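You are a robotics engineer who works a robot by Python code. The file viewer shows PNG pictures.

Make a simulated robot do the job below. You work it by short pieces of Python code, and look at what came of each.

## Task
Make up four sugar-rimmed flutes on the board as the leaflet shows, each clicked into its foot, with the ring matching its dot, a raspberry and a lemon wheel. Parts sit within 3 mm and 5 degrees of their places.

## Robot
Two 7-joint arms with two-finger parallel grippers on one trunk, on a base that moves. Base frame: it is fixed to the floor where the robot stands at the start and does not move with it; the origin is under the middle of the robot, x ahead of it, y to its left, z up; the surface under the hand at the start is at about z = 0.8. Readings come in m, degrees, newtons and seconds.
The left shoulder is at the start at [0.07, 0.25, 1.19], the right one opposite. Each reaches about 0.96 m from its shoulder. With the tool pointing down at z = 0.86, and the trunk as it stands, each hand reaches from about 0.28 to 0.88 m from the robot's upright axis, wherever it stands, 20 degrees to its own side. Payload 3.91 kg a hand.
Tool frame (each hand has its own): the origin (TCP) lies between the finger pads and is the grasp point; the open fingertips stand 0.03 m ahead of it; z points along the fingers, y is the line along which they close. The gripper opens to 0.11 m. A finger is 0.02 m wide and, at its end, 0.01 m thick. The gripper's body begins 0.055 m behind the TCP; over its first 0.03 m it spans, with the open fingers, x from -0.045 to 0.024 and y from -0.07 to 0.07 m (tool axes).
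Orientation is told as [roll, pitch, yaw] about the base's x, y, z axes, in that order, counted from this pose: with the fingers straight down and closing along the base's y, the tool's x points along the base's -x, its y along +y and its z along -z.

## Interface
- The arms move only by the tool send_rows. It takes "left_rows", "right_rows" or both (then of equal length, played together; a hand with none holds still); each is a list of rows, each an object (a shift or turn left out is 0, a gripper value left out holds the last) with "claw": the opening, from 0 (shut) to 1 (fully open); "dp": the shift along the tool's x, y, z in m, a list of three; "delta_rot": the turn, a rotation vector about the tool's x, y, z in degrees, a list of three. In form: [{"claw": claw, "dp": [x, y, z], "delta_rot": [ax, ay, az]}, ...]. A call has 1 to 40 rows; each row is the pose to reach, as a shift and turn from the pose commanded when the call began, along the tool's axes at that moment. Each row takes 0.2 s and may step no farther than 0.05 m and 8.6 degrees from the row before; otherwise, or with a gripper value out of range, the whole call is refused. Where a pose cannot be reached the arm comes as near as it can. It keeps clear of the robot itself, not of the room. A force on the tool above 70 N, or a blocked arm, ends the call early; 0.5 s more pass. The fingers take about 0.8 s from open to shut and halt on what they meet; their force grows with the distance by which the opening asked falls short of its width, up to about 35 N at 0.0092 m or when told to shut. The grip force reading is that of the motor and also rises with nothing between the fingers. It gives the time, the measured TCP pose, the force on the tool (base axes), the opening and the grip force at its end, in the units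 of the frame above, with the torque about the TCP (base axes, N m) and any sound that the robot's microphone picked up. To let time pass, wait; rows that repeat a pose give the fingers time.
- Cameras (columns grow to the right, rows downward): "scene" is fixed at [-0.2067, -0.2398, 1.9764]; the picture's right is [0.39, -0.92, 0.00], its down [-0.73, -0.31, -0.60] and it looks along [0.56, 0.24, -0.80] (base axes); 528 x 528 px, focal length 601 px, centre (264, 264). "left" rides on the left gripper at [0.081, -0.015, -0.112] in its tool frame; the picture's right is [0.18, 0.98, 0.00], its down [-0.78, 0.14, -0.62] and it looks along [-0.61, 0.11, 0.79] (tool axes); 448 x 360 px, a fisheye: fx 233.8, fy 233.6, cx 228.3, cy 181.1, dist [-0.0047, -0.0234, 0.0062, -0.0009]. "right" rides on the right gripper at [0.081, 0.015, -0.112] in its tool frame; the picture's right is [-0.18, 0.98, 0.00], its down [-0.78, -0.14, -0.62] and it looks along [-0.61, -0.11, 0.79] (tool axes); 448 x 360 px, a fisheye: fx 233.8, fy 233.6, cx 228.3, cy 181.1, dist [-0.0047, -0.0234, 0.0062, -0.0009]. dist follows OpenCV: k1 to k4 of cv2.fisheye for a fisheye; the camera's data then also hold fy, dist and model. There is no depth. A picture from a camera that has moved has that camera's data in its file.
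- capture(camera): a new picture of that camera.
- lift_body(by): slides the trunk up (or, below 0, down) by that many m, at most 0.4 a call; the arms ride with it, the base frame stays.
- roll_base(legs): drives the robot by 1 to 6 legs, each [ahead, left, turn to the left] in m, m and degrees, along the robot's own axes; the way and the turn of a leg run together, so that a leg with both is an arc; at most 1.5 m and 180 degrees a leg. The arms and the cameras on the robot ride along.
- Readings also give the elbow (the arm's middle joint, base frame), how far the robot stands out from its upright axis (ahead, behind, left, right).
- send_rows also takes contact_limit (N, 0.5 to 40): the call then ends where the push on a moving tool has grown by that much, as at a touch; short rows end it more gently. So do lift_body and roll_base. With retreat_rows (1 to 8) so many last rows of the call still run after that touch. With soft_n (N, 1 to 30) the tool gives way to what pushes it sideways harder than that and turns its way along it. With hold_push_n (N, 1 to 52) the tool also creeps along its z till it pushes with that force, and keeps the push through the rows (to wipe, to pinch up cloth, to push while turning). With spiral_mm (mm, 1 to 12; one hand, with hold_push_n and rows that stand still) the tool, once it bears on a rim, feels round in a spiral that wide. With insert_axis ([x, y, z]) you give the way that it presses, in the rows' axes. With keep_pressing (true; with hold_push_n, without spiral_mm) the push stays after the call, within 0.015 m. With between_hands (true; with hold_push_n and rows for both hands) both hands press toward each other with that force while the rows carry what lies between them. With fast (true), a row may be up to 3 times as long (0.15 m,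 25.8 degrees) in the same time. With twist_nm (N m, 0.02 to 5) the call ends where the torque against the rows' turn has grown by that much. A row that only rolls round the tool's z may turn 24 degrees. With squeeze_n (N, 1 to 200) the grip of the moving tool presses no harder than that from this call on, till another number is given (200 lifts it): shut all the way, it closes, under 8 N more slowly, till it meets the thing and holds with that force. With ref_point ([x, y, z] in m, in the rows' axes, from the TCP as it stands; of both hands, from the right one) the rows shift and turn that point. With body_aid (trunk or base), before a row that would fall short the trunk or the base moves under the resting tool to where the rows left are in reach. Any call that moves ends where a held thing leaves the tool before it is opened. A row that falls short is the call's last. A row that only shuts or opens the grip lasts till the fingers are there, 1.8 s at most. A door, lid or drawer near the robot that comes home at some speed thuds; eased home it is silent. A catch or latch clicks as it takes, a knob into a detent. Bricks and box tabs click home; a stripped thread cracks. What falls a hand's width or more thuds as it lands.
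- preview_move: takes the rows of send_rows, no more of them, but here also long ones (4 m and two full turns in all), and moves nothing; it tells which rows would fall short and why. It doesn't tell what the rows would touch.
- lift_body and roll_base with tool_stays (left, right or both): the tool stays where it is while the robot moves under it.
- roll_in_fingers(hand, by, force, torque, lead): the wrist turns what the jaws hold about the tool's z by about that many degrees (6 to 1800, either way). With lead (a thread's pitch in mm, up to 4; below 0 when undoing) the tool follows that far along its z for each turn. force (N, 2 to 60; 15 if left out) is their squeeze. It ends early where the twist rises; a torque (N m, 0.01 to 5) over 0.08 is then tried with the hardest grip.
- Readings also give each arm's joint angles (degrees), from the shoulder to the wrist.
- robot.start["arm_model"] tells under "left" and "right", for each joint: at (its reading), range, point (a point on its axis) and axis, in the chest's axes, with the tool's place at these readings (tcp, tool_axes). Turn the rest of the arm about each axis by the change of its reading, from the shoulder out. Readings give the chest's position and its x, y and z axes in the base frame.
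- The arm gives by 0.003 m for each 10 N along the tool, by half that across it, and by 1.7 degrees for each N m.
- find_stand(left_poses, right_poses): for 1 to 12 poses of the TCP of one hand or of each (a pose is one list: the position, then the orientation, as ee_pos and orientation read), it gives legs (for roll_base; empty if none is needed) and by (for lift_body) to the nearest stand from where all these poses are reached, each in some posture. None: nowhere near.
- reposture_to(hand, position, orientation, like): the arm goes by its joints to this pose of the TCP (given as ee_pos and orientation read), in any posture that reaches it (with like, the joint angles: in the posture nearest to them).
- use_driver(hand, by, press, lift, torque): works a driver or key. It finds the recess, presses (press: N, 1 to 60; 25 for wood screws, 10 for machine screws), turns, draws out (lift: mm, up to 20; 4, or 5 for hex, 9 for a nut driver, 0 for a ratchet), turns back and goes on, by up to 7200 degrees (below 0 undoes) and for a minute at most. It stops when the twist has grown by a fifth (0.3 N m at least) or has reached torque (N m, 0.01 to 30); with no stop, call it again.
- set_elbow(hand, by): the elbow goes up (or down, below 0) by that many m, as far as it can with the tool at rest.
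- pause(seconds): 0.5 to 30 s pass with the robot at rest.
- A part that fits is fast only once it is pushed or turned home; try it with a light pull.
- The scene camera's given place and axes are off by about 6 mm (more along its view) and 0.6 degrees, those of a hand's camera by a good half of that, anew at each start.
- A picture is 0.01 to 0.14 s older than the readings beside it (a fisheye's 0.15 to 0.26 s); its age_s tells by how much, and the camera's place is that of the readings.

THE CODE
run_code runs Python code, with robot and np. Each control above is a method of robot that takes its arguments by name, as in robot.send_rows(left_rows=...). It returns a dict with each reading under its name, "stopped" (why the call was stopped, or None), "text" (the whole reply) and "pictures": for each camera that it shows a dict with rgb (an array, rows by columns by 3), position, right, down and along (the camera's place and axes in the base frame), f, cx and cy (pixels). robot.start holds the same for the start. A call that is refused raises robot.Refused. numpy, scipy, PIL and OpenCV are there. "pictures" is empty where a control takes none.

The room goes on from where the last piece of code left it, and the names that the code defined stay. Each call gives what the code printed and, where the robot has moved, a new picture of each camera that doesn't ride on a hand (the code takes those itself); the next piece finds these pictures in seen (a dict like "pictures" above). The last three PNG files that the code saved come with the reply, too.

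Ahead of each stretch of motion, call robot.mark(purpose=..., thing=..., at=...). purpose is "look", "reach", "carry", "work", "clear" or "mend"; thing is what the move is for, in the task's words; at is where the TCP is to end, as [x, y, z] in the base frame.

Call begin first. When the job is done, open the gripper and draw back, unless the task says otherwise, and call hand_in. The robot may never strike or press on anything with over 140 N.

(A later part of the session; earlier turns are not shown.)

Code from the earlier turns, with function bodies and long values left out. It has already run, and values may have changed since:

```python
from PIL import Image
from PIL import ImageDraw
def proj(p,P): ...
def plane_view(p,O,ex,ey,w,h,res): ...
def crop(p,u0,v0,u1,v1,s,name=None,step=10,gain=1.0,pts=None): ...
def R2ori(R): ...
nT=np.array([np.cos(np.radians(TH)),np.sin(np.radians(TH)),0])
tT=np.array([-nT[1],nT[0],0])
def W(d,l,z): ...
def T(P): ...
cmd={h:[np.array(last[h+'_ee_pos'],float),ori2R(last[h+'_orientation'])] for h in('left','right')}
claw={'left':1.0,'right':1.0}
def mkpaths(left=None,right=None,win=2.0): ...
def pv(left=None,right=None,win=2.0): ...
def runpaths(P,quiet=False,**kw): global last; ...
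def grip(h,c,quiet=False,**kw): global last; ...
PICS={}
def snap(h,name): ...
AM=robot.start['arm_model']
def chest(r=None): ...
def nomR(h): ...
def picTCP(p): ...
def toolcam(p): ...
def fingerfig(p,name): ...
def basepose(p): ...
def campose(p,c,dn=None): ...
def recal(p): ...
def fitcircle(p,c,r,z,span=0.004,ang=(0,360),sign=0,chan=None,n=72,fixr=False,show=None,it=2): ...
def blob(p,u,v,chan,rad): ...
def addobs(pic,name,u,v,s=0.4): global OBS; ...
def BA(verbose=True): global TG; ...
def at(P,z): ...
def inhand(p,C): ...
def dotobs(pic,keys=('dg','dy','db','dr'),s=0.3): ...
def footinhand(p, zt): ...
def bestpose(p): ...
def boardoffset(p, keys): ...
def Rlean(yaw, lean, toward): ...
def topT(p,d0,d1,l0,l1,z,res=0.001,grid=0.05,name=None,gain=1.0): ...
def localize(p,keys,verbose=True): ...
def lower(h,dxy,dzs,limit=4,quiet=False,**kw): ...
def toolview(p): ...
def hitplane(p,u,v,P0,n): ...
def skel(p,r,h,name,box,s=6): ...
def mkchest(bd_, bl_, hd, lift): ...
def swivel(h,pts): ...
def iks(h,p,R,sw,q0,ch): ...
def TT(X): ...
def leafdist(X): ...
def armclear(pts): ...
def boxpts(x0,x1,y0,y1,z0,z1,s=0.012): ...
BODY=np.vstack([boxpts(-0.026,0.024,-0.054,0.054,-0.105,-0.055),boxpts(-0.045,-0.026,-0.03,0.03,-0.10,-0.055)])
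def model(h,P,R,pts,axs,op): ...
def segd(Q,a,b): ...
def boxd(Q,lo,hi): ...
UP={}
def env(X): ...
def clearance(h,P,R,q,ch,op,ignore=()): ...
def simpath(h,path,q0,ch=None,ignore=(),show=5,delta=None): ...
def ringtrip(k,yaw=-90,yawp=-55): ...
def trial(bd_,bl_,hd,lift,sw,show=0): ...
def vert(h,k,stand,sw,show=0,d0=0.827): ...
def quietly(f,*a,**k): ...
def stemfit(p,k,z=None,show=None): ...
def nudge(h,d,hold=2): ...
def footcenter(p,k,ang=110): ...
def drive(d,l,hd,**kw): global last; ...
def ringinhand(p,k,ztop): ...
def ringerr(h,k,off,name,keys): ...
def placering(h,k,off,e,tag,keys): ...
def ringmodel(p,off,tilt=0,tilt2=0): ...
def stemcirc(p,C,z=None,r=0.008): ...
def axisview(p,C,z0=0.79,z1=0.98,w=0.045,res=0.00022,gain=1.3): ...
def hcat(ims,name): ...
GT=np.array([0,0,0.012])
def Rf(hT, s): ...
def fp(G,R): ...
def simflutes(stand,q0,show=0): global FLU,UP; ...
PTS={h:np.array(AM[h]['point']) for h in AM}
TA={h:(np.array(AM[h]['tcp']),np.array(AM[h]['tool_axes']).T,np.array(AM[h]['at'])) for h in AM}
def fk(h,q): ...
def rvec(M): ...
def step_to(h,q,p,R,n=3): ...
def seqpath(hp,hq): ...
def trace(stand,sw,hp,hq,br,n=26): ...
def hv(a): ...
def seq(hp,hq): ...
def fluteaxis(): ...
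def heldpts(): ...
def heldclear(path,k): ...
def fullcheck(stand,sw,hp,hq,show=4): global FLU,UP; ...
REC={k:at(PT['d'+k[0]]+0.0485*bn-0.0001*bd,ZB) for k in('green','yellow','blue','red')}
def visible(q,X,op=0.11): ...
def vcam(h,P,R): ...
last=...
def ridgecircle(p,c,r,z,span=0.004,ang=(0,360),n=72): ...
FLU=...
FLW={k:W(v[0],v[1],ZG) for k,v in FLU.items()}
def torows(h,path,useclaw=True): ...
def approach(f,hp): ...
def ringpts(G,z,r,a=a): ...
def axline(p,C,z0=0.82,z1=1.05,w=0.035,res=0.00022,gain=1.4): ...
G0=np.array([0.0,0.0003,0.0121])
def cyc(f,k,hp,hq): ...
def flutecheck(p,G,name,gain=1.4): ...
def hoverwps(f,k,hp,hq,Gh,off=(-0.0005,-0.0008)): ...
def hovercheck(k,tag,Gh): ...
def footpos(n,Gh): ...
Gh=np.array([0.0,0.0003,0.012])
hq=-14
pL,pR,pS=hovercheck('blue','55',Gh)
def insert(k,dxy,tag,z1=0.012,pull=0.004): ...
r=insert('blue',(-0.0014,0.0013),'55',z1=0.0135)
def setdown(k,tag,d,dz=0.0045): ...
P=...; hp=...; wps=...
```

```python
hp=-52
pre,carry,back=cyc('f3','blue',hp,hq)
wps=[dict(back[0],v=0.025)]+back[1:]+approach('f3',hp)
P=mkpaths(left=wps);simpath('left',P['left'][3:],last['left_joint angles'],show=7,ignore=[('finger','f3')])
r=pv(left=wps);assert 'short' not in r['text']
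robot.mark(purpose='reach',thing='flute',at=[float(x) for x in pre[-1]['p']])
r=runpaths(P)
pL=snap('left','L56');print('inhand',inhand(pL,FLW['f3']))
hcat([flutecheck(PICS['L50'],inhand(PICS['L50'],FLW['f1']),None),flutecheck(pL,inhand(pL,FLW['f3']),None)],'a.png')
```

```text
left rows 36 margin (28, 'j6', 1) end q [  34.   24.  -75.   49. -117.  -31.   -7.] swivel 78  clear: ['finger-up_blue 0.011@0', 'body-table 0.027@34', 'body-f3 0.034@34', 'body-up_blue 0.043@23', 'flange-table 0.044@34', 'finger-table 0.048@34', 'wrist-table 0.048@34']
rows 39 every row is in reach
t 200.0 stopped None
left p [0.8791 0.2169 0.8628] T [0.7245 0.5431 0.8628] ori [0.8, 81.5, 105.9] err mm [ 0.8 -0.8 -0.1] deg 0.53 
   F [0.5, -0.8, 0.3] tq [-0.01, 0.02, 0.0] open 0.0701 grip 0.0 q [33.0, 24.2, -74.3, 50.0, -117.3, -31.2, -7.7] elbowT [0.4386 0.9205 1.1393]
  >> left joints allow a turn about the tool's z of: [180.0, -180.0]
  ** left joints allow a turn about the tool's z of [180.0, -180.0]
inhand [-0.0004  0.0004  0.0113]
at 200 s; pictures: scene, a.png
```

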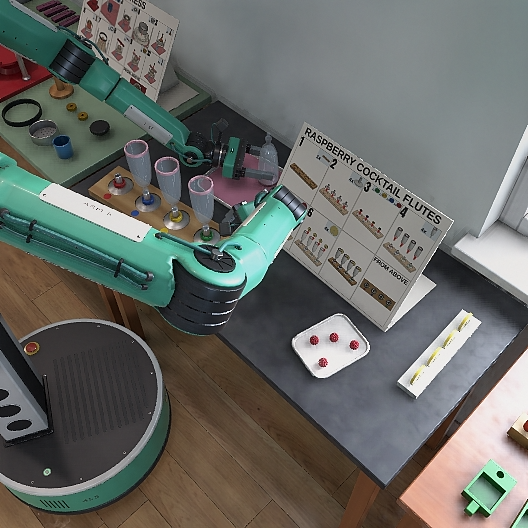

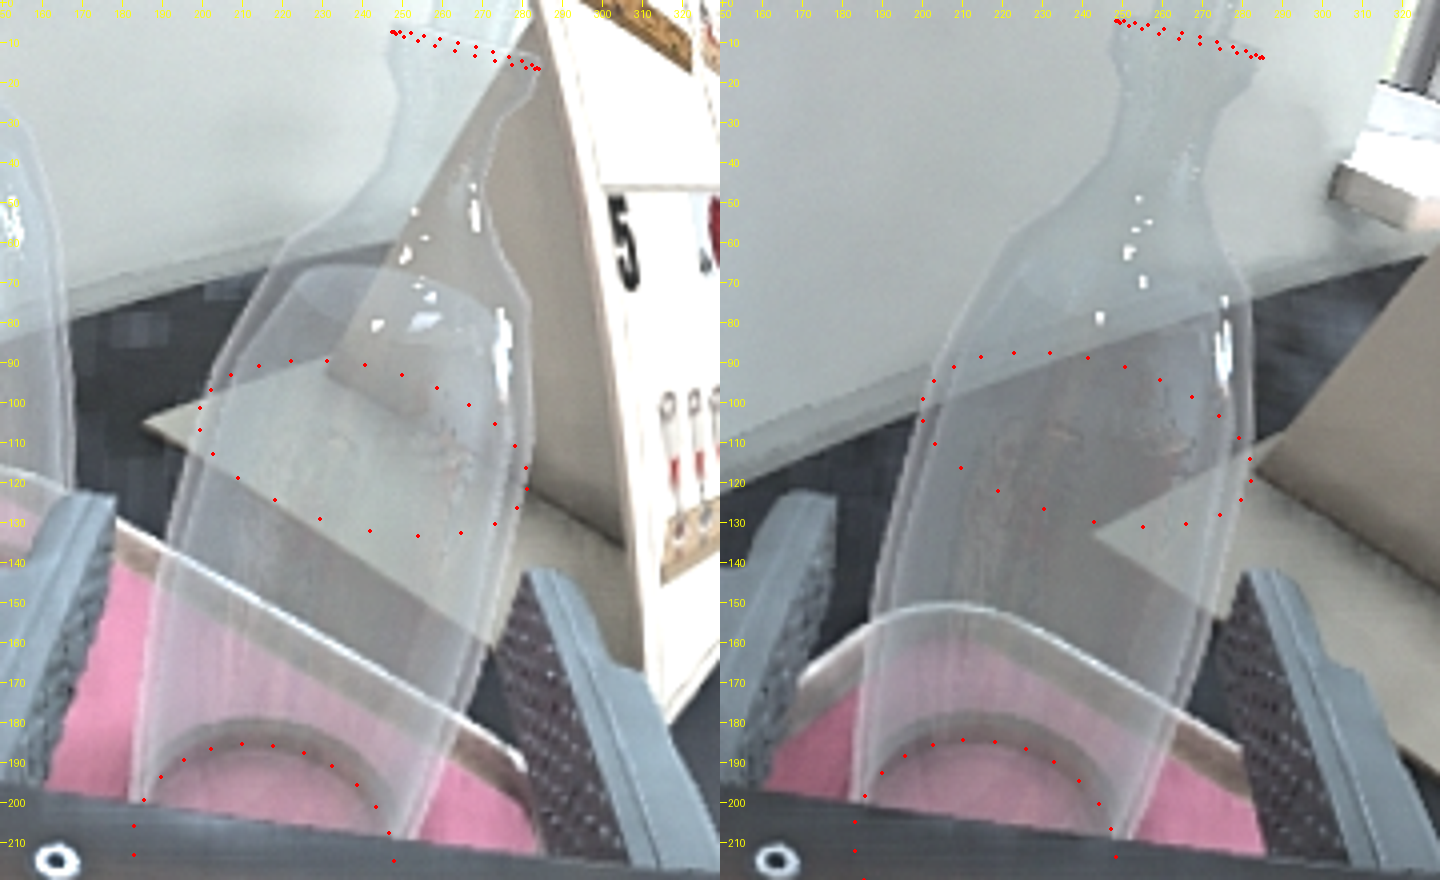

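```python
r=grip('left',0,squeeze_n=22)
pL=snap('left','L57');cmd['left'][0]=pL['bp'][0].copy()
Gh=inhand(pL,FLW['f3']);print('inhand',Gh)
hcat([flutecheck(PICS['L44'],G0,None),flutecheck(pL,Gh*[1,0,1],None)],'a.png')
FLU.pop('f3',None);hq=-13;Rq=Rf(hq,1)
for midT,s in(((0.57,0.73,1.04),0.55),((0.57,0.77,1.04),0.55),((0.56,0.78,1.07),0.6),((0.55,0.76,1.09),0.6)):
    wps=hoverwps('f3','red',hp,hq,Gh*[1,0,1],off=(-0.0008,0.0))
    wps[2]=fp(W(*midT),Rf((hp+hq)/2,s))
    P=mkpaths(left=wps);simpath('left',P['left'],last['left_joint angles'],show=6);print(heldclear(P['left'],'red'))
```

```text
t 201.0 stopped None
left p [0.878  0.2174 0.8635] T [0.7233 0.5432 0.8635] ori [1.0, 81.3, 106.1] err mm [-0.3 -0.3  0.6] deg 0.36 
   F [-0.2, 0.0, 0.0] tq [0.02, 0.0, 0.01] open 0.0538 grip 19.6 q [33.0, 24.4, -74.2, 50.3, -117.1, -31.0, -7.9] elbowT [0.4376 0.9194 1.1399]
  >> left joints allow a turn about the tool's z of: [180.0, -180.0]
  ** left_mean force [0.01, -0.12, -0.01]
  ** right_mean force [-0.05, -0.04, -0.05]
  ** left joints allow a turn about the tool's z of [180.0, -180.0]
inhand [-0.0008 -0.0005  0.0121]
left rows 33 margin (31, 'j4', 25) end q [ -21.   40.  -54.  104. -102.  -80.  122.] swivel 36  clear: ['body-up_blue 0.022@19', 'body-table 0.032@0', 'wrist-up_blue 0.040@9', 'flange-up_blue 0.044@13', 'finger-up_blue 0.046@23', 'cam-board 0.048@31']
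[('up_blue', (0.034, 19)), ('board', (0.048, 31)), ('stem_blue', (0.089, 32))]
left rows 33 margin (31, 'j4', 25) end q [ -19.   40.  -56.  104. -101.  -81.  122.] swivel 37  clear: ['body-table 0.032@0', 'body-up_blue 0.048@21', 'cam-board 0.048@31', 'cam-table 0.048@31', 'flange-table 0.050@0', 'finger-up_blue 0.050@30']
[('up_blue', (0.039, 20)), ('board', (0.048, 31)), ('gleaf', (0.081, 17))]
left rows 33 margin (27, 'j4', 19) end q [ -19.   40.  -56.  104. -101.  -81.  122.] swivel 38  clear: ['body-table 0.032@0', 'cam-board 0.048@31', 'cam-table 0.048@31', 'flange-table 0.050@0', 'finger-up_blue 0.050@30', 'body-up_blue 0.050@12']
[('up_blue', (0.046, 29)), ('board', (0.048, 31)), ('gleaf', (0.076, 18))]
left rows 33 margin (23, 'j4', 18) end q [ -21.   39.  -53.  104. -102.  -80.  122.] swivel 35  clear: ['body-table 0.032@0', 'body-up_blue 0.039@12', 'wrist-up_blue 0.047@8', 'cam-board 0.048@31', 'cam-table 0.048@31', 'flange-table 0.050@0']
[('up_blue', (0.046, 29)), ('board', (0.048, 31)), ('stem_blue', (0.089, 32))]
at 201 s; pictures: scene, a.png
```

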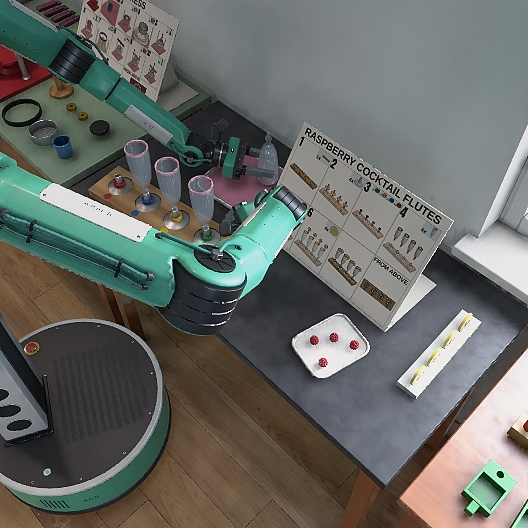

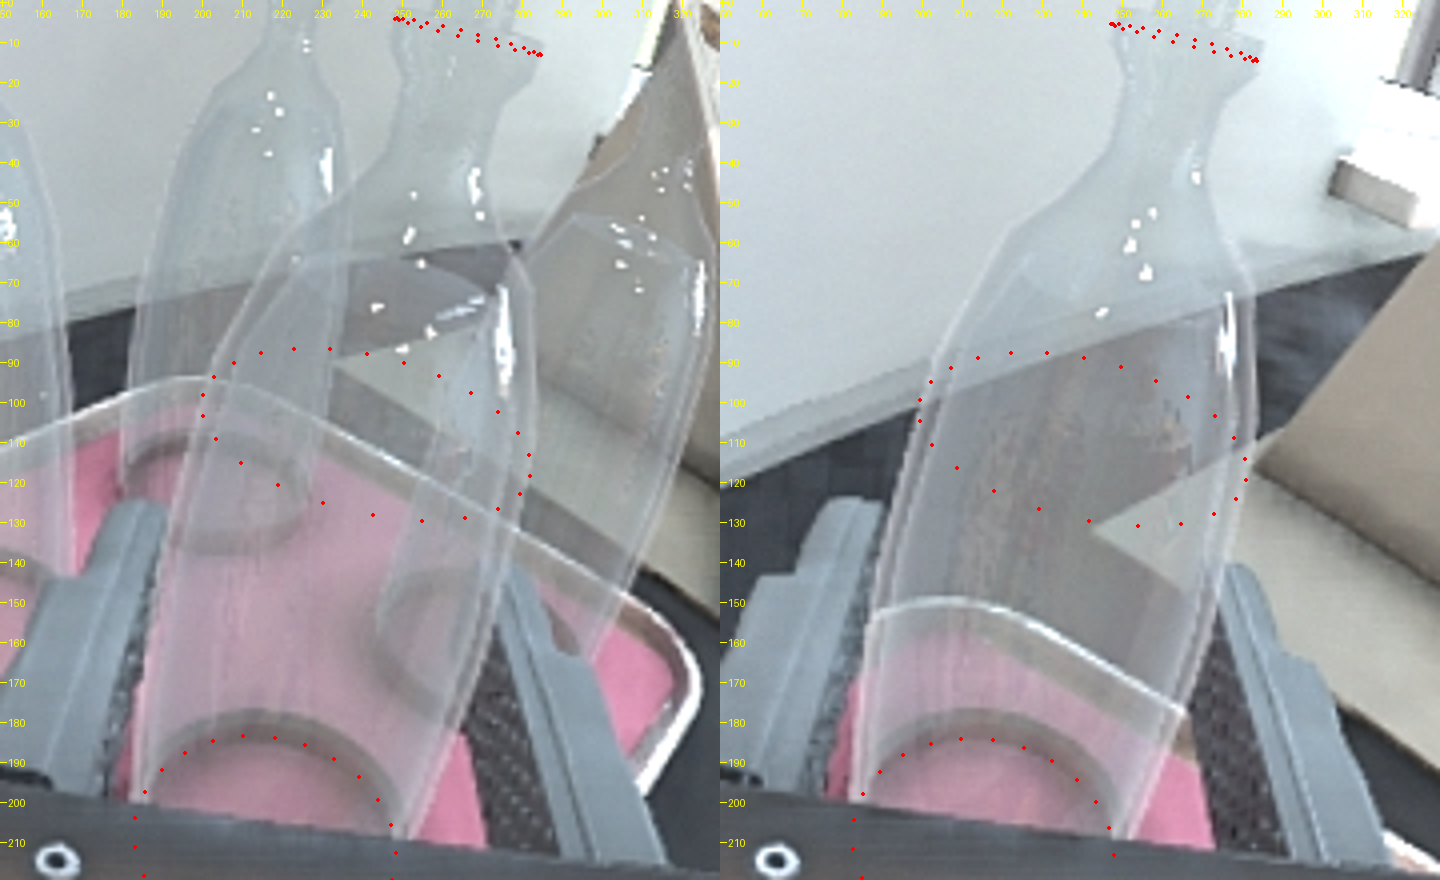

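```python
Gh=np.array([0.0,0.0004,0.0121])
wps=hoverwps('f3','red',hp,hq,Gh,off=(-0.0018,0.0004));wps[2]=fp(W(0.565,0.775,1.055),Rf((hp+hq)/2,0.57))
P=mkpaths(left=wps);simpath('left',P['left'],last['left_joint angles'],show=5);print(heldclear(P['left'],'red'))
r=pv(left=wps);assert 'short' not in r['text']
robot.mark(purpose='carry',thing='flute',at=[float(x) for x in wps[-2]['p']])
r=runpaths(P)
pL,pR,pS=hovercheck('red','58',Gh)
hcat([crop(PICS['L57'],170,0,310,215,4,gain=1.2),crop(pL,170,0,310,215,4,gain=1.2)],'b.png')
```

```text
left rows 33 margin (29, 'j4', 18) end q [ -19.   40.  -56.  104. -101.  -81.  122.] swivel 36  clear: ['body-table 0.032@0', 'cam-table 0.049@31', 'cam-board 0.049@31', 'body-up_blue 0.050@12', 'flange-table 0.050@0']
[('up_blue', (0.046, 29)), ('board', (0.049, 32)), ('gleaf', (0.078, 18))]
rows 33 every row is in reach
t 207.7 stopped None
left p [0.6788 0.5631 0.9766] T [0.4048 0.7836 0.9766] ori [-178.5, -81.0, 142.6] err mm [-2.   1.9  0.5] deg 0.25 
   F [0.4, -0.1, -0.2] tq [0.0, 0.0, 0.02] open 0.0538 grip 20.2 q [-19.3, 40.6, -56.6, 104.5, -101.1, -82.1, 122.0] elbowT [0.2115 1.1355 1.1468]
  >> left joints allow a turn about the tool's z of: [330.0, -50.0]
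  ** left joints allow a turn about the tool's z of [330.0, -50.0]
pred tip [-3.6  1.5  7.5] axis [-0.0024 -0.0033 -1.    ] bp-cmd [-1.6  1.4 -0.2]
view heading world 61 dist 0.5718320373071919
view heading world 41 dist 1.6604366332959448
at 208 s; pictures: scene, a.png, b.png
```

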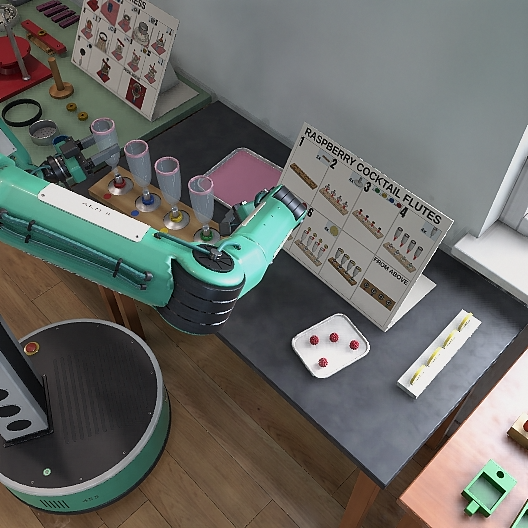

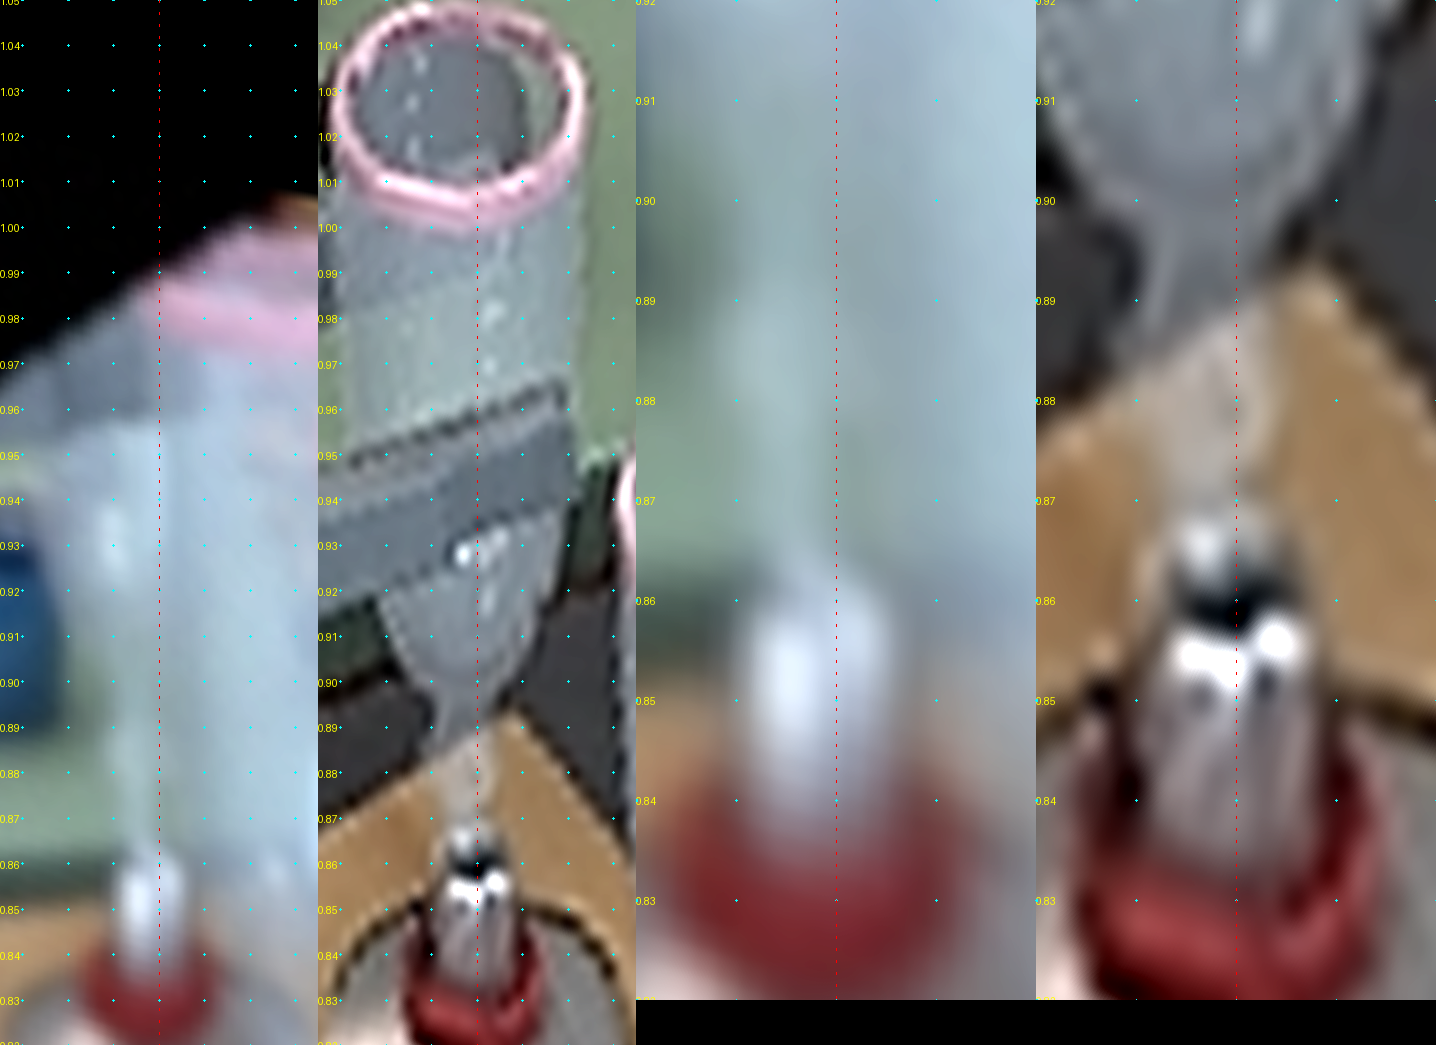

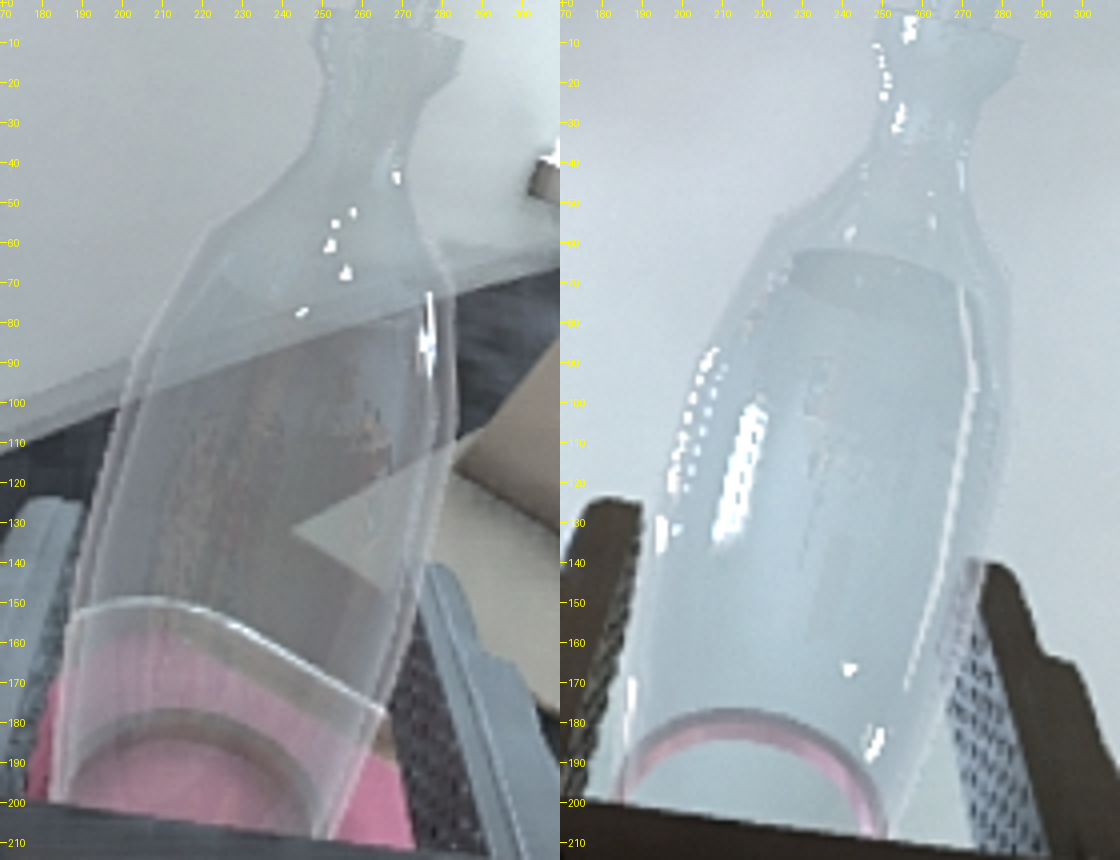

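```python
r=insert('red',(0.0026,-0.0014),'58',z1=0.013,pull=0.0035)
```

```text
t 209.2 stopped None
left p [0.6818 0.5621 0.9625] T [0.408  0.7838 0.9625] ori [-178.8, -81.0, 142.9] err mm [-1.6  2.3 -0.6] deg 0.21 
   F [-0.1, 0.3, -0.2] tq [0.02, 0.05, -0.02] open 0.0538 grip 19.7 q [-18.7, 39.7, -56.6, 101.9, -101.3, -82.1, 123.6] elbowT [0.2073 1.1331 1.1425]
  >> left joints allow a turn about the tool's z of: [330.0, -50.0]
  ** left joints allow a turn about the tool's z of [330.0, -50.0]
t 211.2 stopped stopped in row 7 (left hand): the force on the tool changed by as much as was asked; the commanded pose now lies on the row's line, as far along as the tool got
left p [0.6825 0.5607 0.9546] T [0.4092 0.7828 0.9546] ori [-178.6, -80.2, 142.8] err mm [-0.9  0.9  7.5] deg 0.85 
   F [1.3, 0.3, 1.8] tq [-0.09, -0.05, 0.01] open 0.0538 grip 20.0 q [-18.1, 38.9, -56.7, 99.8, -102.2, -82.6, 125.0] elbowT [0.2093 1.1274 1.1372]
  >> left joints allow a turn about the tool's z of: [330.0, -40.0]
  >> heard: snap
  >> stopped in row 7 (left hand): the force on the tool changed by as much as was asked; the commanded pose now lies on the row's line, as far along as the tool got
  ** left joints allow a turn about the tool's z of [330.0, -40.0]
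  ** heard snap
  ** stopped in row 7 (left hand) the force on the tool changed by as much as was asked; the commanded pose now lies on the row's line, as far along as the tool got
t 211.9 stopped None
left p [0.6812 0.5621 0.9581] T [0.4074 0.7836 0.9581] ori [-177.2, -80.8, 141.4] err mm [-2.2  2.3  1. ] deg 0.51 
   F [0.4, 0.7, -1.2] tq [-0.02, 0.02, -0.02] open 0.0538 grip 19.7 q [-18.6, 39.3, -56.6, 100.9, -101.6, -82.3, 124.6] elbowT [0.2103 1.1296 1.139 ]
  >> left joints allow a turn about the tool's z of: [330.0, -40.0]
  ** left_mean force [0.39, -0.54, -1.13]
  ** right_mean force [-0.03, -0.17, -0.15]
  ** left joints allow a turn about the tool's z of [330.0, -40.0]
z before/after pull [0.6829 0.5603 0.9543] [0.6814 0.5623 0.9576]
L [-3.7  1.4 20.5]
Li [-0.9  0.9  6.8]
La [ 1.5 -2.  -1. ]
Lb [-1.4  0.4  2.2]
at 212 s; pictures: scene, a.png, b.png
```

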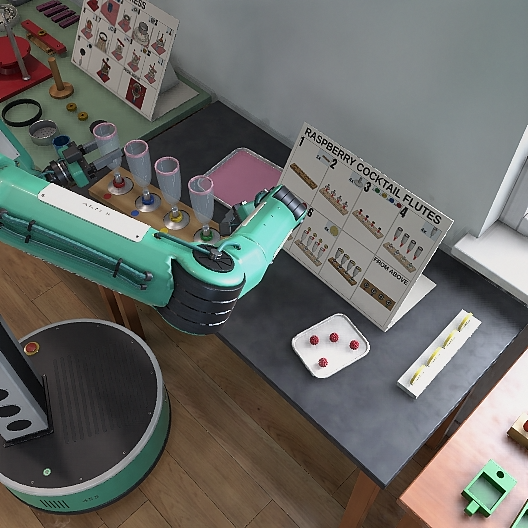

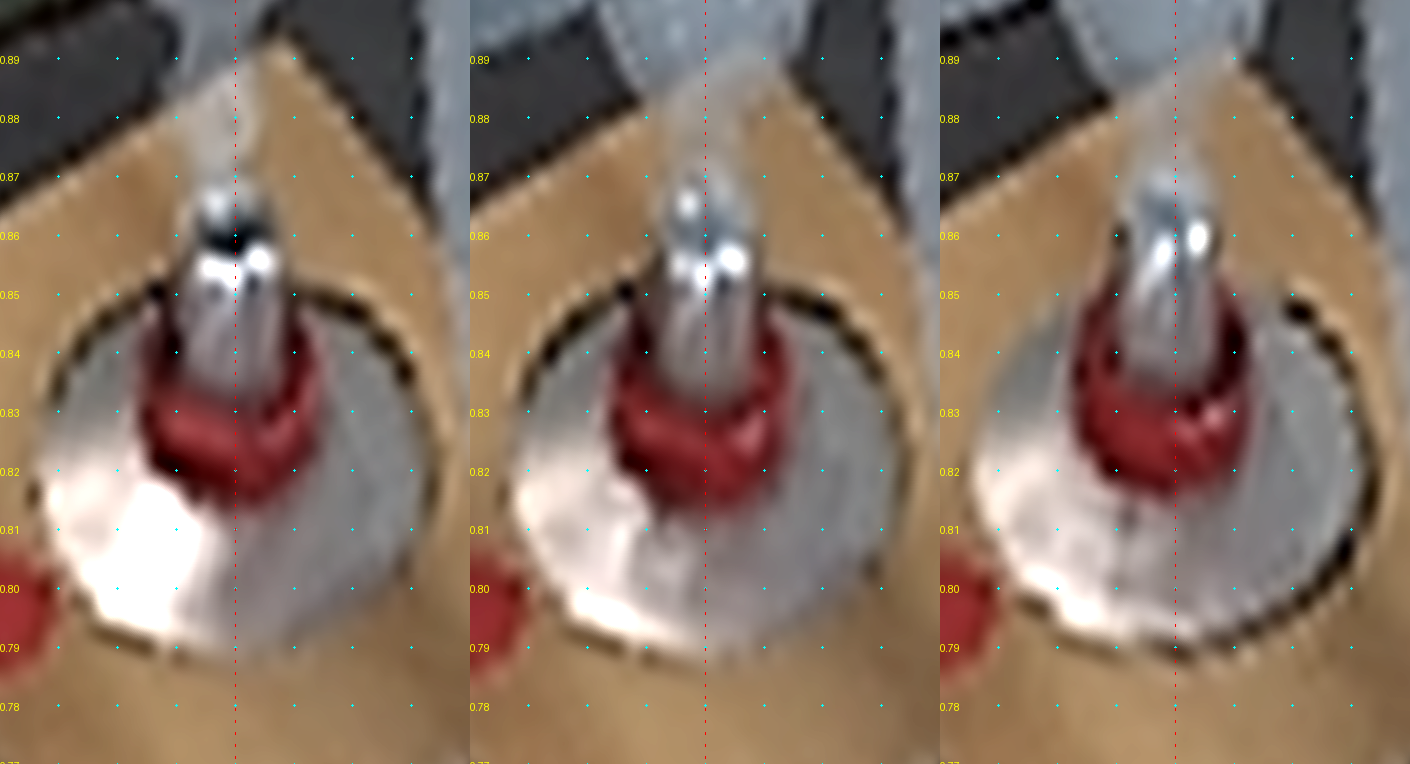

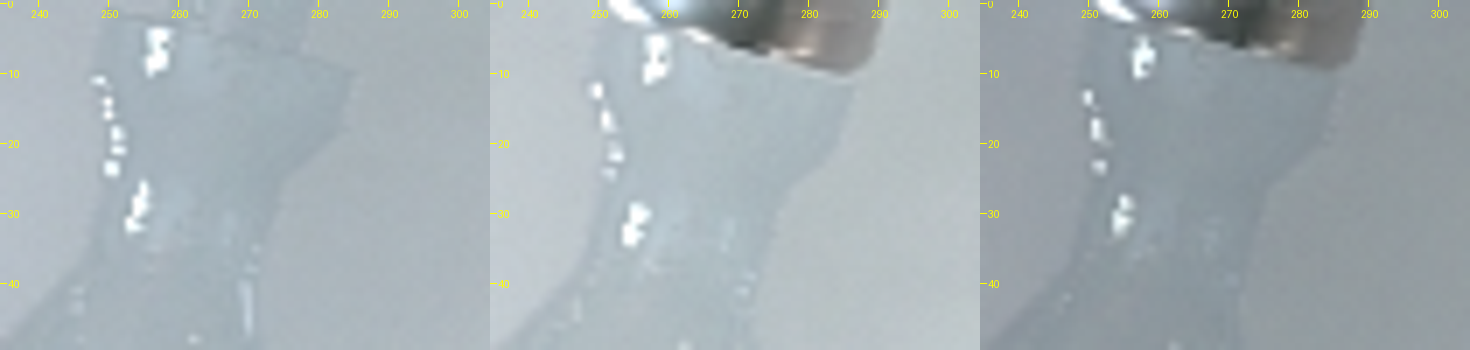

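```python
setdown('red','58',(0.0010,-0.0008),dz=0.004)
UP['red']=1.010
```

```text
t 212.7 stopped None
left p [0.6835 0.5604 0.954 ] T [0.4102 0.7829 0.954 ] ori [-177.7, -80.8, 141.9] err mm [-0.9  1.4  0.9] deg 0.45 
   F [-1.5, -0.9, 4.6] tq [0.0, 0.05, 0.02] open 0.0538 grip 19.8 q [-18.3, 39.0, -56.5, 100.2, -101.6, -82.1, 124.8] elbowT [0.2085 1.1283 1.1369]
  >> left joints allow a turn about the tool's z of: [330.0, -40.0]
  ** left joints allow a turn about the tool's z of [330.0, -40.0]
seated z 0.9542549412578037 now 0.9541439703611773 [ 1.1 -1.2 -1.2]
t 213.9 stopped None
left p [0.6836 0.5606 0.9539] T [0.4102 0.7831 0.9539] ori [-177.3, -81.0, 141.6] err mm [-0.8  1.6  0.8] deg 0.50 
   F [1.1, 0.0, -0.4] tq [0.04, -0.01, -0.02] open 0.0748 grip 0.0 q [-18.3, 39.1, -56.5, 100.4, -101.5, -82.0, 124.7] elbowT [0.2085 1.1283 1.1369]
  >> left joints allow a turn about the tool's z of: [330.0, -40.0]
  ** left_mean force [-0.03, 0.07, -0.38]
  ** right_mean force [0.07, 0.08, -0.16]
  ** left joints allow a turn about the tool's z of [330.0, -40.0]
at 214 s; pictures: scene, a.png
```

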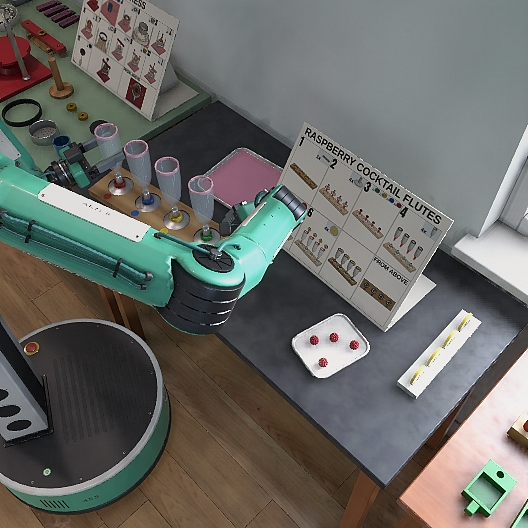

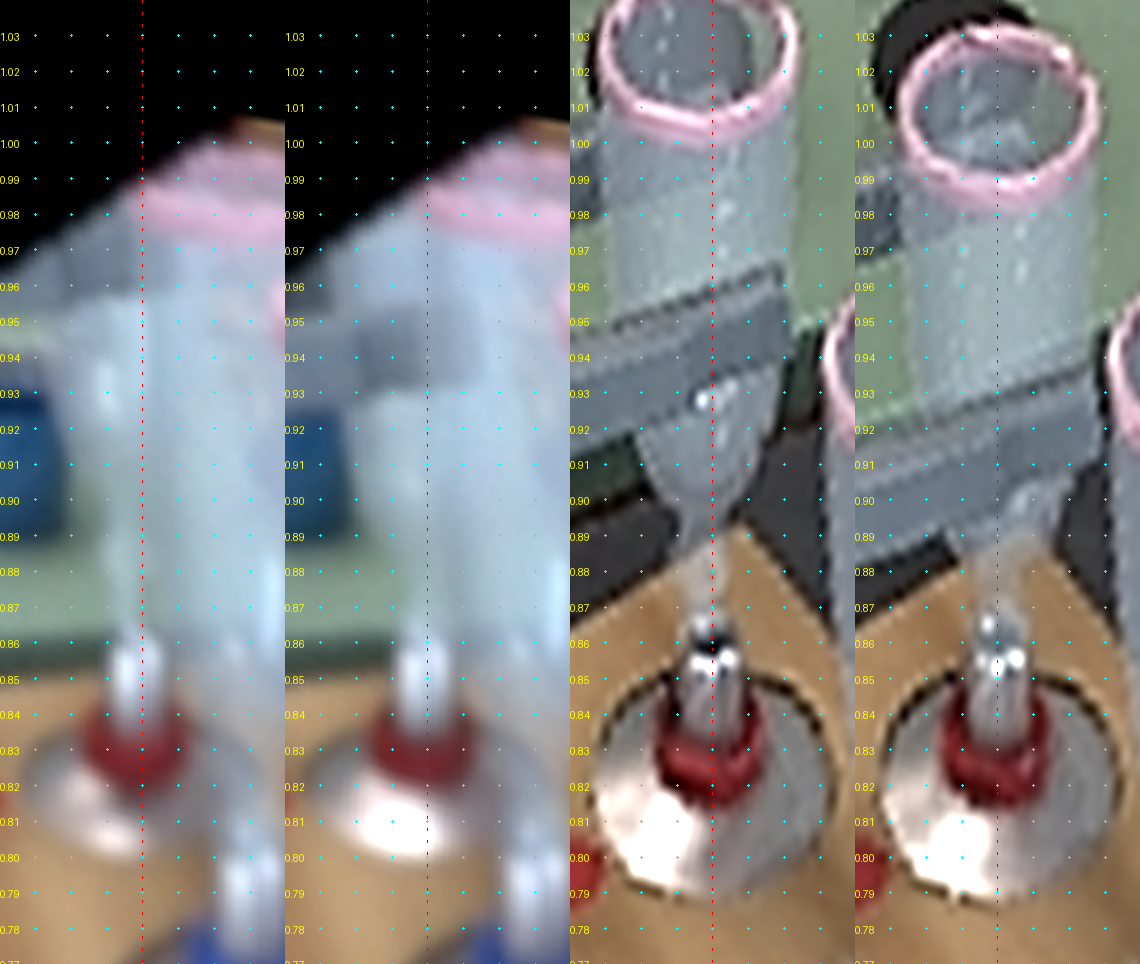

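```python
print(AM['right']['range'],AM['left']['range']);print(BODY.shape,BODY.min(0),BODY.max(0))
Lc=W(0.63,-0.108,0.827)
for n,p in PICS.items():
    if 'hand' in p:
        uv=proj(p,Lc);v=Lc-p['position']
        if 0<uv[0]<448 and 0<uv[1]<360 and v@p['along']>0 and not(70<uv[0]<380 and uv[1]>190): print(n,np.round(uv),'dist %.2f'%np.linalg.norm(v),np.round(T(p['position']),2),end=' | ')
```

```text
[[-66.0, 170.0], [-23.0, 147.0], [-147.0, 147.0], [2.0, 144.0], [-164.0, 164.0], [-115.0, 115.0], [-172.0, 172.0]] [[-66.0, 170.0], [-23.0, 147.0], [-147.0, 147.0], [2.0, 144.0], [-164.0, 164.0], [-115.0, 115.0], [-172.0, 172.0]]
(310, 3) [-0.045 -0.054 -0.105] [ 0.024  0.054 -0.055]
R0 [169.  66.] dist 0.44 [ 0.54 -0.02  1.25] | L1 [46. 81.] dist 0.30 [0.45 0.11 0.94] | L2 [  6. 226.] dist 0.42 [0.37 0.2  0.96] | L2b [  6. 226.] dist 0.42 [0.37 0.2  0.96] | L4 [  6. 227.] dist 0.42 [0.37 0.2  0.96] | L8 [ 9. 90.] dist 0.95 [0.64 0.79 1.11] | R8 [ 19. 250.] dist 0.62 [0.29 0.37 1.01] | R9 [ 11. 275.] dist 0.60 [0.28 0.37 0.95] | R10 [ 11. 275.] dist 0.60 [0.28 0.37 0.95] | R10b [ 11. 275.] dist 0.60 [0.28 0.37 0.95] | R20 [166. 158.] dist 0.51 [0.81 0.13 1.25] | R24 [172. 162.] dist 0.52 [0.8  0.14 1.25] | R35 [400. 170.] dist 0.69 [0.42 0.4  1.25] | R40 [ 57. 344.] dist 0.54 [0.37 0.28 1.1 ] | L41 [343.  97.] dist 0.95 [0.49 0.79 1.1 ] | L42 [380.  83.] dist 0.82 [0.57 0.7  0.96] | L43 [380.  83.] dist 0.82 [0.57 0.7  0.96] | R43 [ 58. 344.] dist 0.54 [0.37 0.28 1.1 ] | L44 [380.  85.] dist 0.82 [0.57 0.7  0.96] | R44 [ 58. 344.] dist 0.54 [0.37 0.28 1.1 ] | R45 [ 58. 345.] dist 0.54 [0.37 0.28 1.1 ] | L46 [12.  2.] dist 0.66 [0.36 0.5  0.86] | R46 [ 58. 345.] dist 0.54 [0.37 0.28 1.1 ] | L47 [12.  2.] dist 0.66 [0.36 0.5  0.86] | R47 [ 58. 345.] dist 0.54 [0.37 0.28 1.1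 ] | L48 [12.  3.] dist 0.67 [0.36 0.5  0.86] | R48 [ 58. 345.] dist 0.54 [0.37 0.28 1.1 ] | L49 [13.  4.] dist 0.67 [0.36 0.5  0.86] | R49 [ 58. 345.] dist 0.54 [0.37 0.28 1.1 ] | R50 [ 58. 345.] dist 0.54 [0.37 0.28 1.1 ] | L50 [364.  80.] dist 0.74 [0.59 0.62 0.96] | L51 [365.  82.] dist 0.74 [0.58 0.62 0.96] | L52 [3. 0.] dist 0.76 [0.34 0.6  0.88] | R52 [ 58. 344.] dist 0.54 [0.37 0.28 1.1 ] | La52 [3. 6.] dist 0.76 [0.34 0.6  0.86] | Ra52 [ 58. 344.] dist 0.54 [0.37 0.28 1.1 ] | Lb52 [3. 4.] dist 0.76 [0.34 0.6  0.86] | Rb52 [ 58. 344.] dist 0.54 [0.37 0.28 1.1 ] | Lc52 [3. 6.] dist 0.76 [0.34 0.6  0.86] | Rc52 [ 58. 344.] dist 0.54 [0.37 0.28 1.1 ] | Rd52 [ 58. 344.] dist 0.54 [0.37 0.28 1.1 ] | Ld52 [3. 8.] dist 0.76 [0.34 0.6  0.86] | L53 [407. 104.] dist 0.83 [0.65 0.72 0.96] | L54 [406. 105.] dist 0.83 [0.65 0.71 0.96] | R55 [ 58. 344.] dist 0.54 [0.37 0.28 1.1 ] | Ra55 [ 58. 344.] dist 0.54 [0.37 0.28 1.1 ] | Rb55 [ 58. 344.] dist 0.54 [0.37 0.28 1.1 ] | Rd55 [ 58. 344.] dist 0.54 [0.37 0.28 1.1 ] | L56 [390.  97.] dist 0.75 [0.67 0.63 0.96] | L57 [390.  97.] dist 0.75 [0.67 0.63 0.96] | R58 [ 58. 344.] dist 0.54 [0.37 0.28 1.1 ] | Ra58 [ 58. 344.] dist 0.54 [0.37 0.28 1.1 ] | Rb58 [ 58. 344.] dist 0.54 [0.37 0.28 1.1 ] | Rd58 [ 58. 344.] dist 0.54 [0.37 0.28 1.1 ] |
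at 214 s; pictures: none, as the robot has not moved
```

```python
def lemview(p,l=-0.108,d0=0.49,d1=0.77,z0=0.79,z1=0.87,res=0.0002,gain=1.0,grid=0.01):
    im=plane_view(p,W(d0,l,z1),nT,[0,0,-1],int((d1-d0)/res),int((z1-z0)/res),res);im=Image.fromarray(np.clip(im*gain,0,255).astype(np.uint8));dr=ImageDraw.Draw(im)
    for z in np.arange(np.ceil(z0*100)/100,z1,grid):
        y=(z1-z)/res;dr.text((0,y-5),'%.2f'%z,fill=(255,0,0))
        for x in np.arange(np.ceil(d0*100)/100,d1,grid): u=(x-d0)/res;dr.ellipse([u-1,y-1,u+1,y+1],fill=(0,0,255))
    for x in np.arange(np.ceil(d0*100)/100,d1,grid): dr.text(((x-d0)/res-10,0),'%.2f'%x,fill=(255,0,0))
    return im
def vcat(ims,name):
    im=Image.new('RGB',(max(a.width for a in ims),sum(a.height for a in ims)));y=0
    for a in ims: im.paste(a,(0,y));y+=a.height
    im.save(name)
vcat([lemview(PICS[n]) for n in('L1','R20','R35')],'a.png')
print([n for n in PICS])
def leafview(p,l0,l1,s0,s1,res=0.0002,gain=1.0):
    u=np.array([0.151,0,0.267]);u/=np.linalg.norm(u);uw=W(u[0],0,u[2])
    im=plane_view(p,W(0.589,l1,0.8)+uw*s1,-tT,-uw,int((l1-l0)/res),int((s1-s0)/res),res);return Image.fromarray(np.clip(im*gain,0,255).astype(np.uint8))
c=W(0.62,0.07,0.86)
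for n,p in PICS.items():
    if 'hand' in p:
        uv=proj(p,c);v=c-p['position']
        if 0<uv[0]<448 and 0<uv[1]<360 and v@p['along']>0 and not(70<uv[0]<380 and uv[1]>190) and np.linalg.norm(v)<0.45: print(n,np.round(uv),'dist %.2f'%np.linalg.norm(v),end=' | ')
leafview(PICS['L1'],0.0,0.32,0.0,0.14,0.00022,1.2).save('b.png')
```

```text
['L0', 'R0', 'S0', 'L1', 'R1', 'S1', 'L2', 'R2', 'R2b', 'S2', 'R3', 'R3b', 'L2b', 'R4', 'L4', 'L5', 'R5', 'L6', 'R6', 'L7', 'R7', 'L8', 'R8', 'L9', 'R9', 'L10', 'R10', 'L11', 'L12', 'L13', 'L14', 'L15', 'L16', 'R10b', 'L17', 'S3', 'R11', 'L18', 'R12', 'L19', 'R13', 'R14', 'R15', 'R16', 'R17', 'L20', 'R20', 'L21', 'R21', 'L22', 'R22', 'L23', 'R23', 'L24', 'R24', 'L25', 'R25', 'L26', 'L27_0', 'L27_1', 'L27_2', 'L27_e', 'R25b', 'R26', 'R27_e', 'R28', 'R29', 'R30', 'R31', 'R32', 'R33', 'R34', 'R35', 'L35', 'R36', 'R37_0', 'R37_1', 'R38', 'R39', 'R40', 'S5', 'L41', 'L42', 'L43', 'R43', 'S6', 'L44', 'R44', 'L45', 'R45', 'S7', 'L46', 'R46', 'S8', 'L47', 'R47', 'S9', 'L48', 'R48', 'L49', 'R49', 'R50', 'L50', 'L51', 'L52', 'R52', 'S52', 'La52', 'Ra52', 'Lb52', 'Rb52', 'Lc52', 'Rc52', 'Rd52', 'Sd52', 'Ld52', 'L53', 'L54', 'L55', 'R55', 'S55', 'Li55', 'La55', 'Ra55', 'Sa55', 'Lb55', 'Rb55', 'Sb55', 'Lc55', 'Rd55', 'Sd55', 'Ld55', 'L56', 'L57', 'L58', 'R58', 'S58', 'Li58', 'La58', 'Ra58', 'Sa58', 'Lb58', 'Rb58', 'Sb58', 'Lc58', 'Rd58', 'Sd58', 'Ld58']
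R0 [270.  84.] dist 0.40 | L1 [185. 107.] dist 0.19 | R3 [404. 271.] dist 0.33 | R3b [404. 271.] dist 0.33 | R4 [403. 271.] dist 0.33 | R20 [129.  86.] dist 0.43 | R21 [ 36. 174.] dist 0.28 | R22 [  3. 215.] dist 0.25 | R23 [  2. 215.] dist 0.25 | R24 [135.  91.] dist 0.43 |
at 214 s; pictures: a.png, b.png
```

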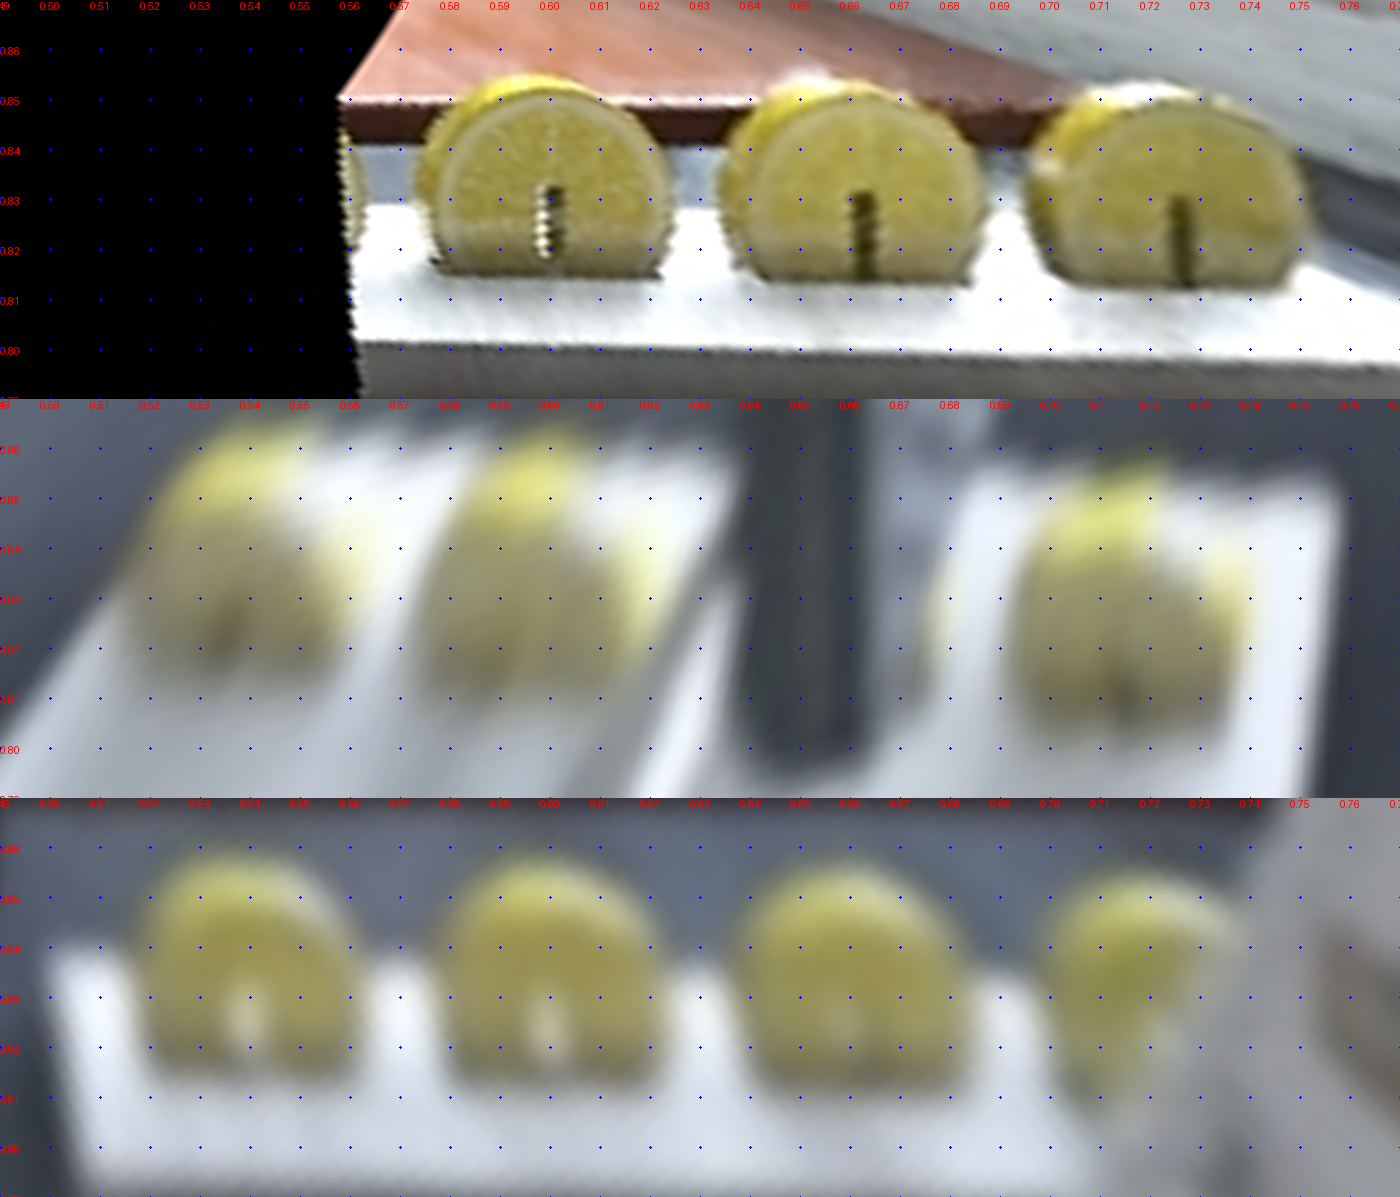

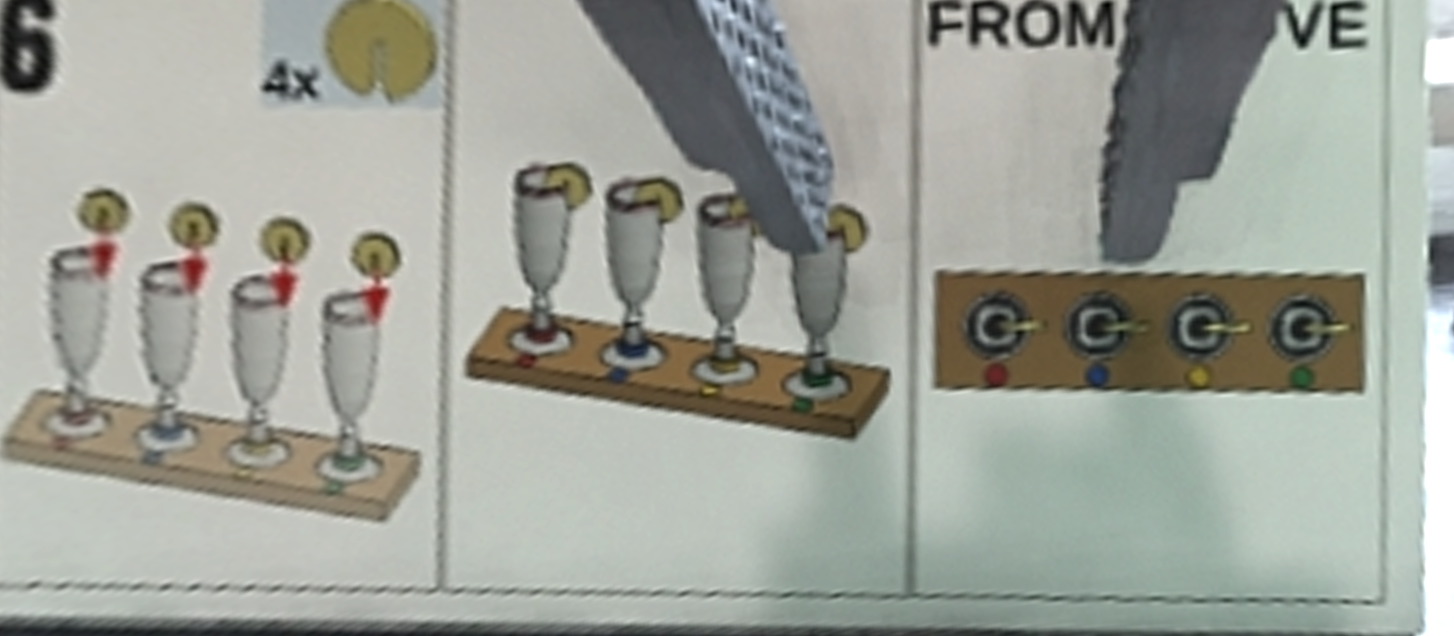

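```python
print(last['right_joint angles'],last['left_joint angles'],T(last['right_elbow']),T(chest()[0]),last['trunk travel'] if 'trunk travel' in last else None)
print({k:last[k] for k in last if 'stands' in k or 'robot x' in k})
print('shoulder',PTS['right'],'\n',TA['right'][0])
hcat([crop(PICS['L1'],0,30,130,140,6,gain=1.0),crop(PICS['R0'],130,20,210,120,6,gain=1.0)],'a.png')
hcat([crop(PICS['Sd58'],385,300,495,405,7),crop(PICS['R35'],370,130,430,215,8)],'b.png')
```

```text
[69.2, 37.3, -104.7, 84.4, -71.1, 56.9, -158.9] [-18.3, 39.1, -56.5, 100.4, -101.5, -82.0, 124.7] [0.1569 0.0845 1.3238] [0.0237 0.6752 1.4466] None
{'robot x, y, heading': [0.2808, 0.6134, -48.0], 'stands out': [0.651, 0.29, 0.575, 0.559]}
shoulder [[ 0.0651 -0.1745  0.0006]
 [ 0.0651 -0.2501  0.0006]
 [ 0.1514 -0.3331 -0.0081]
 [ 0.3657 -0.514  -0.0198]
 [ 0.4407 -0.4355  0.0314]
 [ 0.5646 -0.2452  0.1396]
 [ 0.565  -0.2452  0.0846]] 
 [ 0.566  -0.2452 -0.0504]
at 214 s; pictures: a.png, b.png
```

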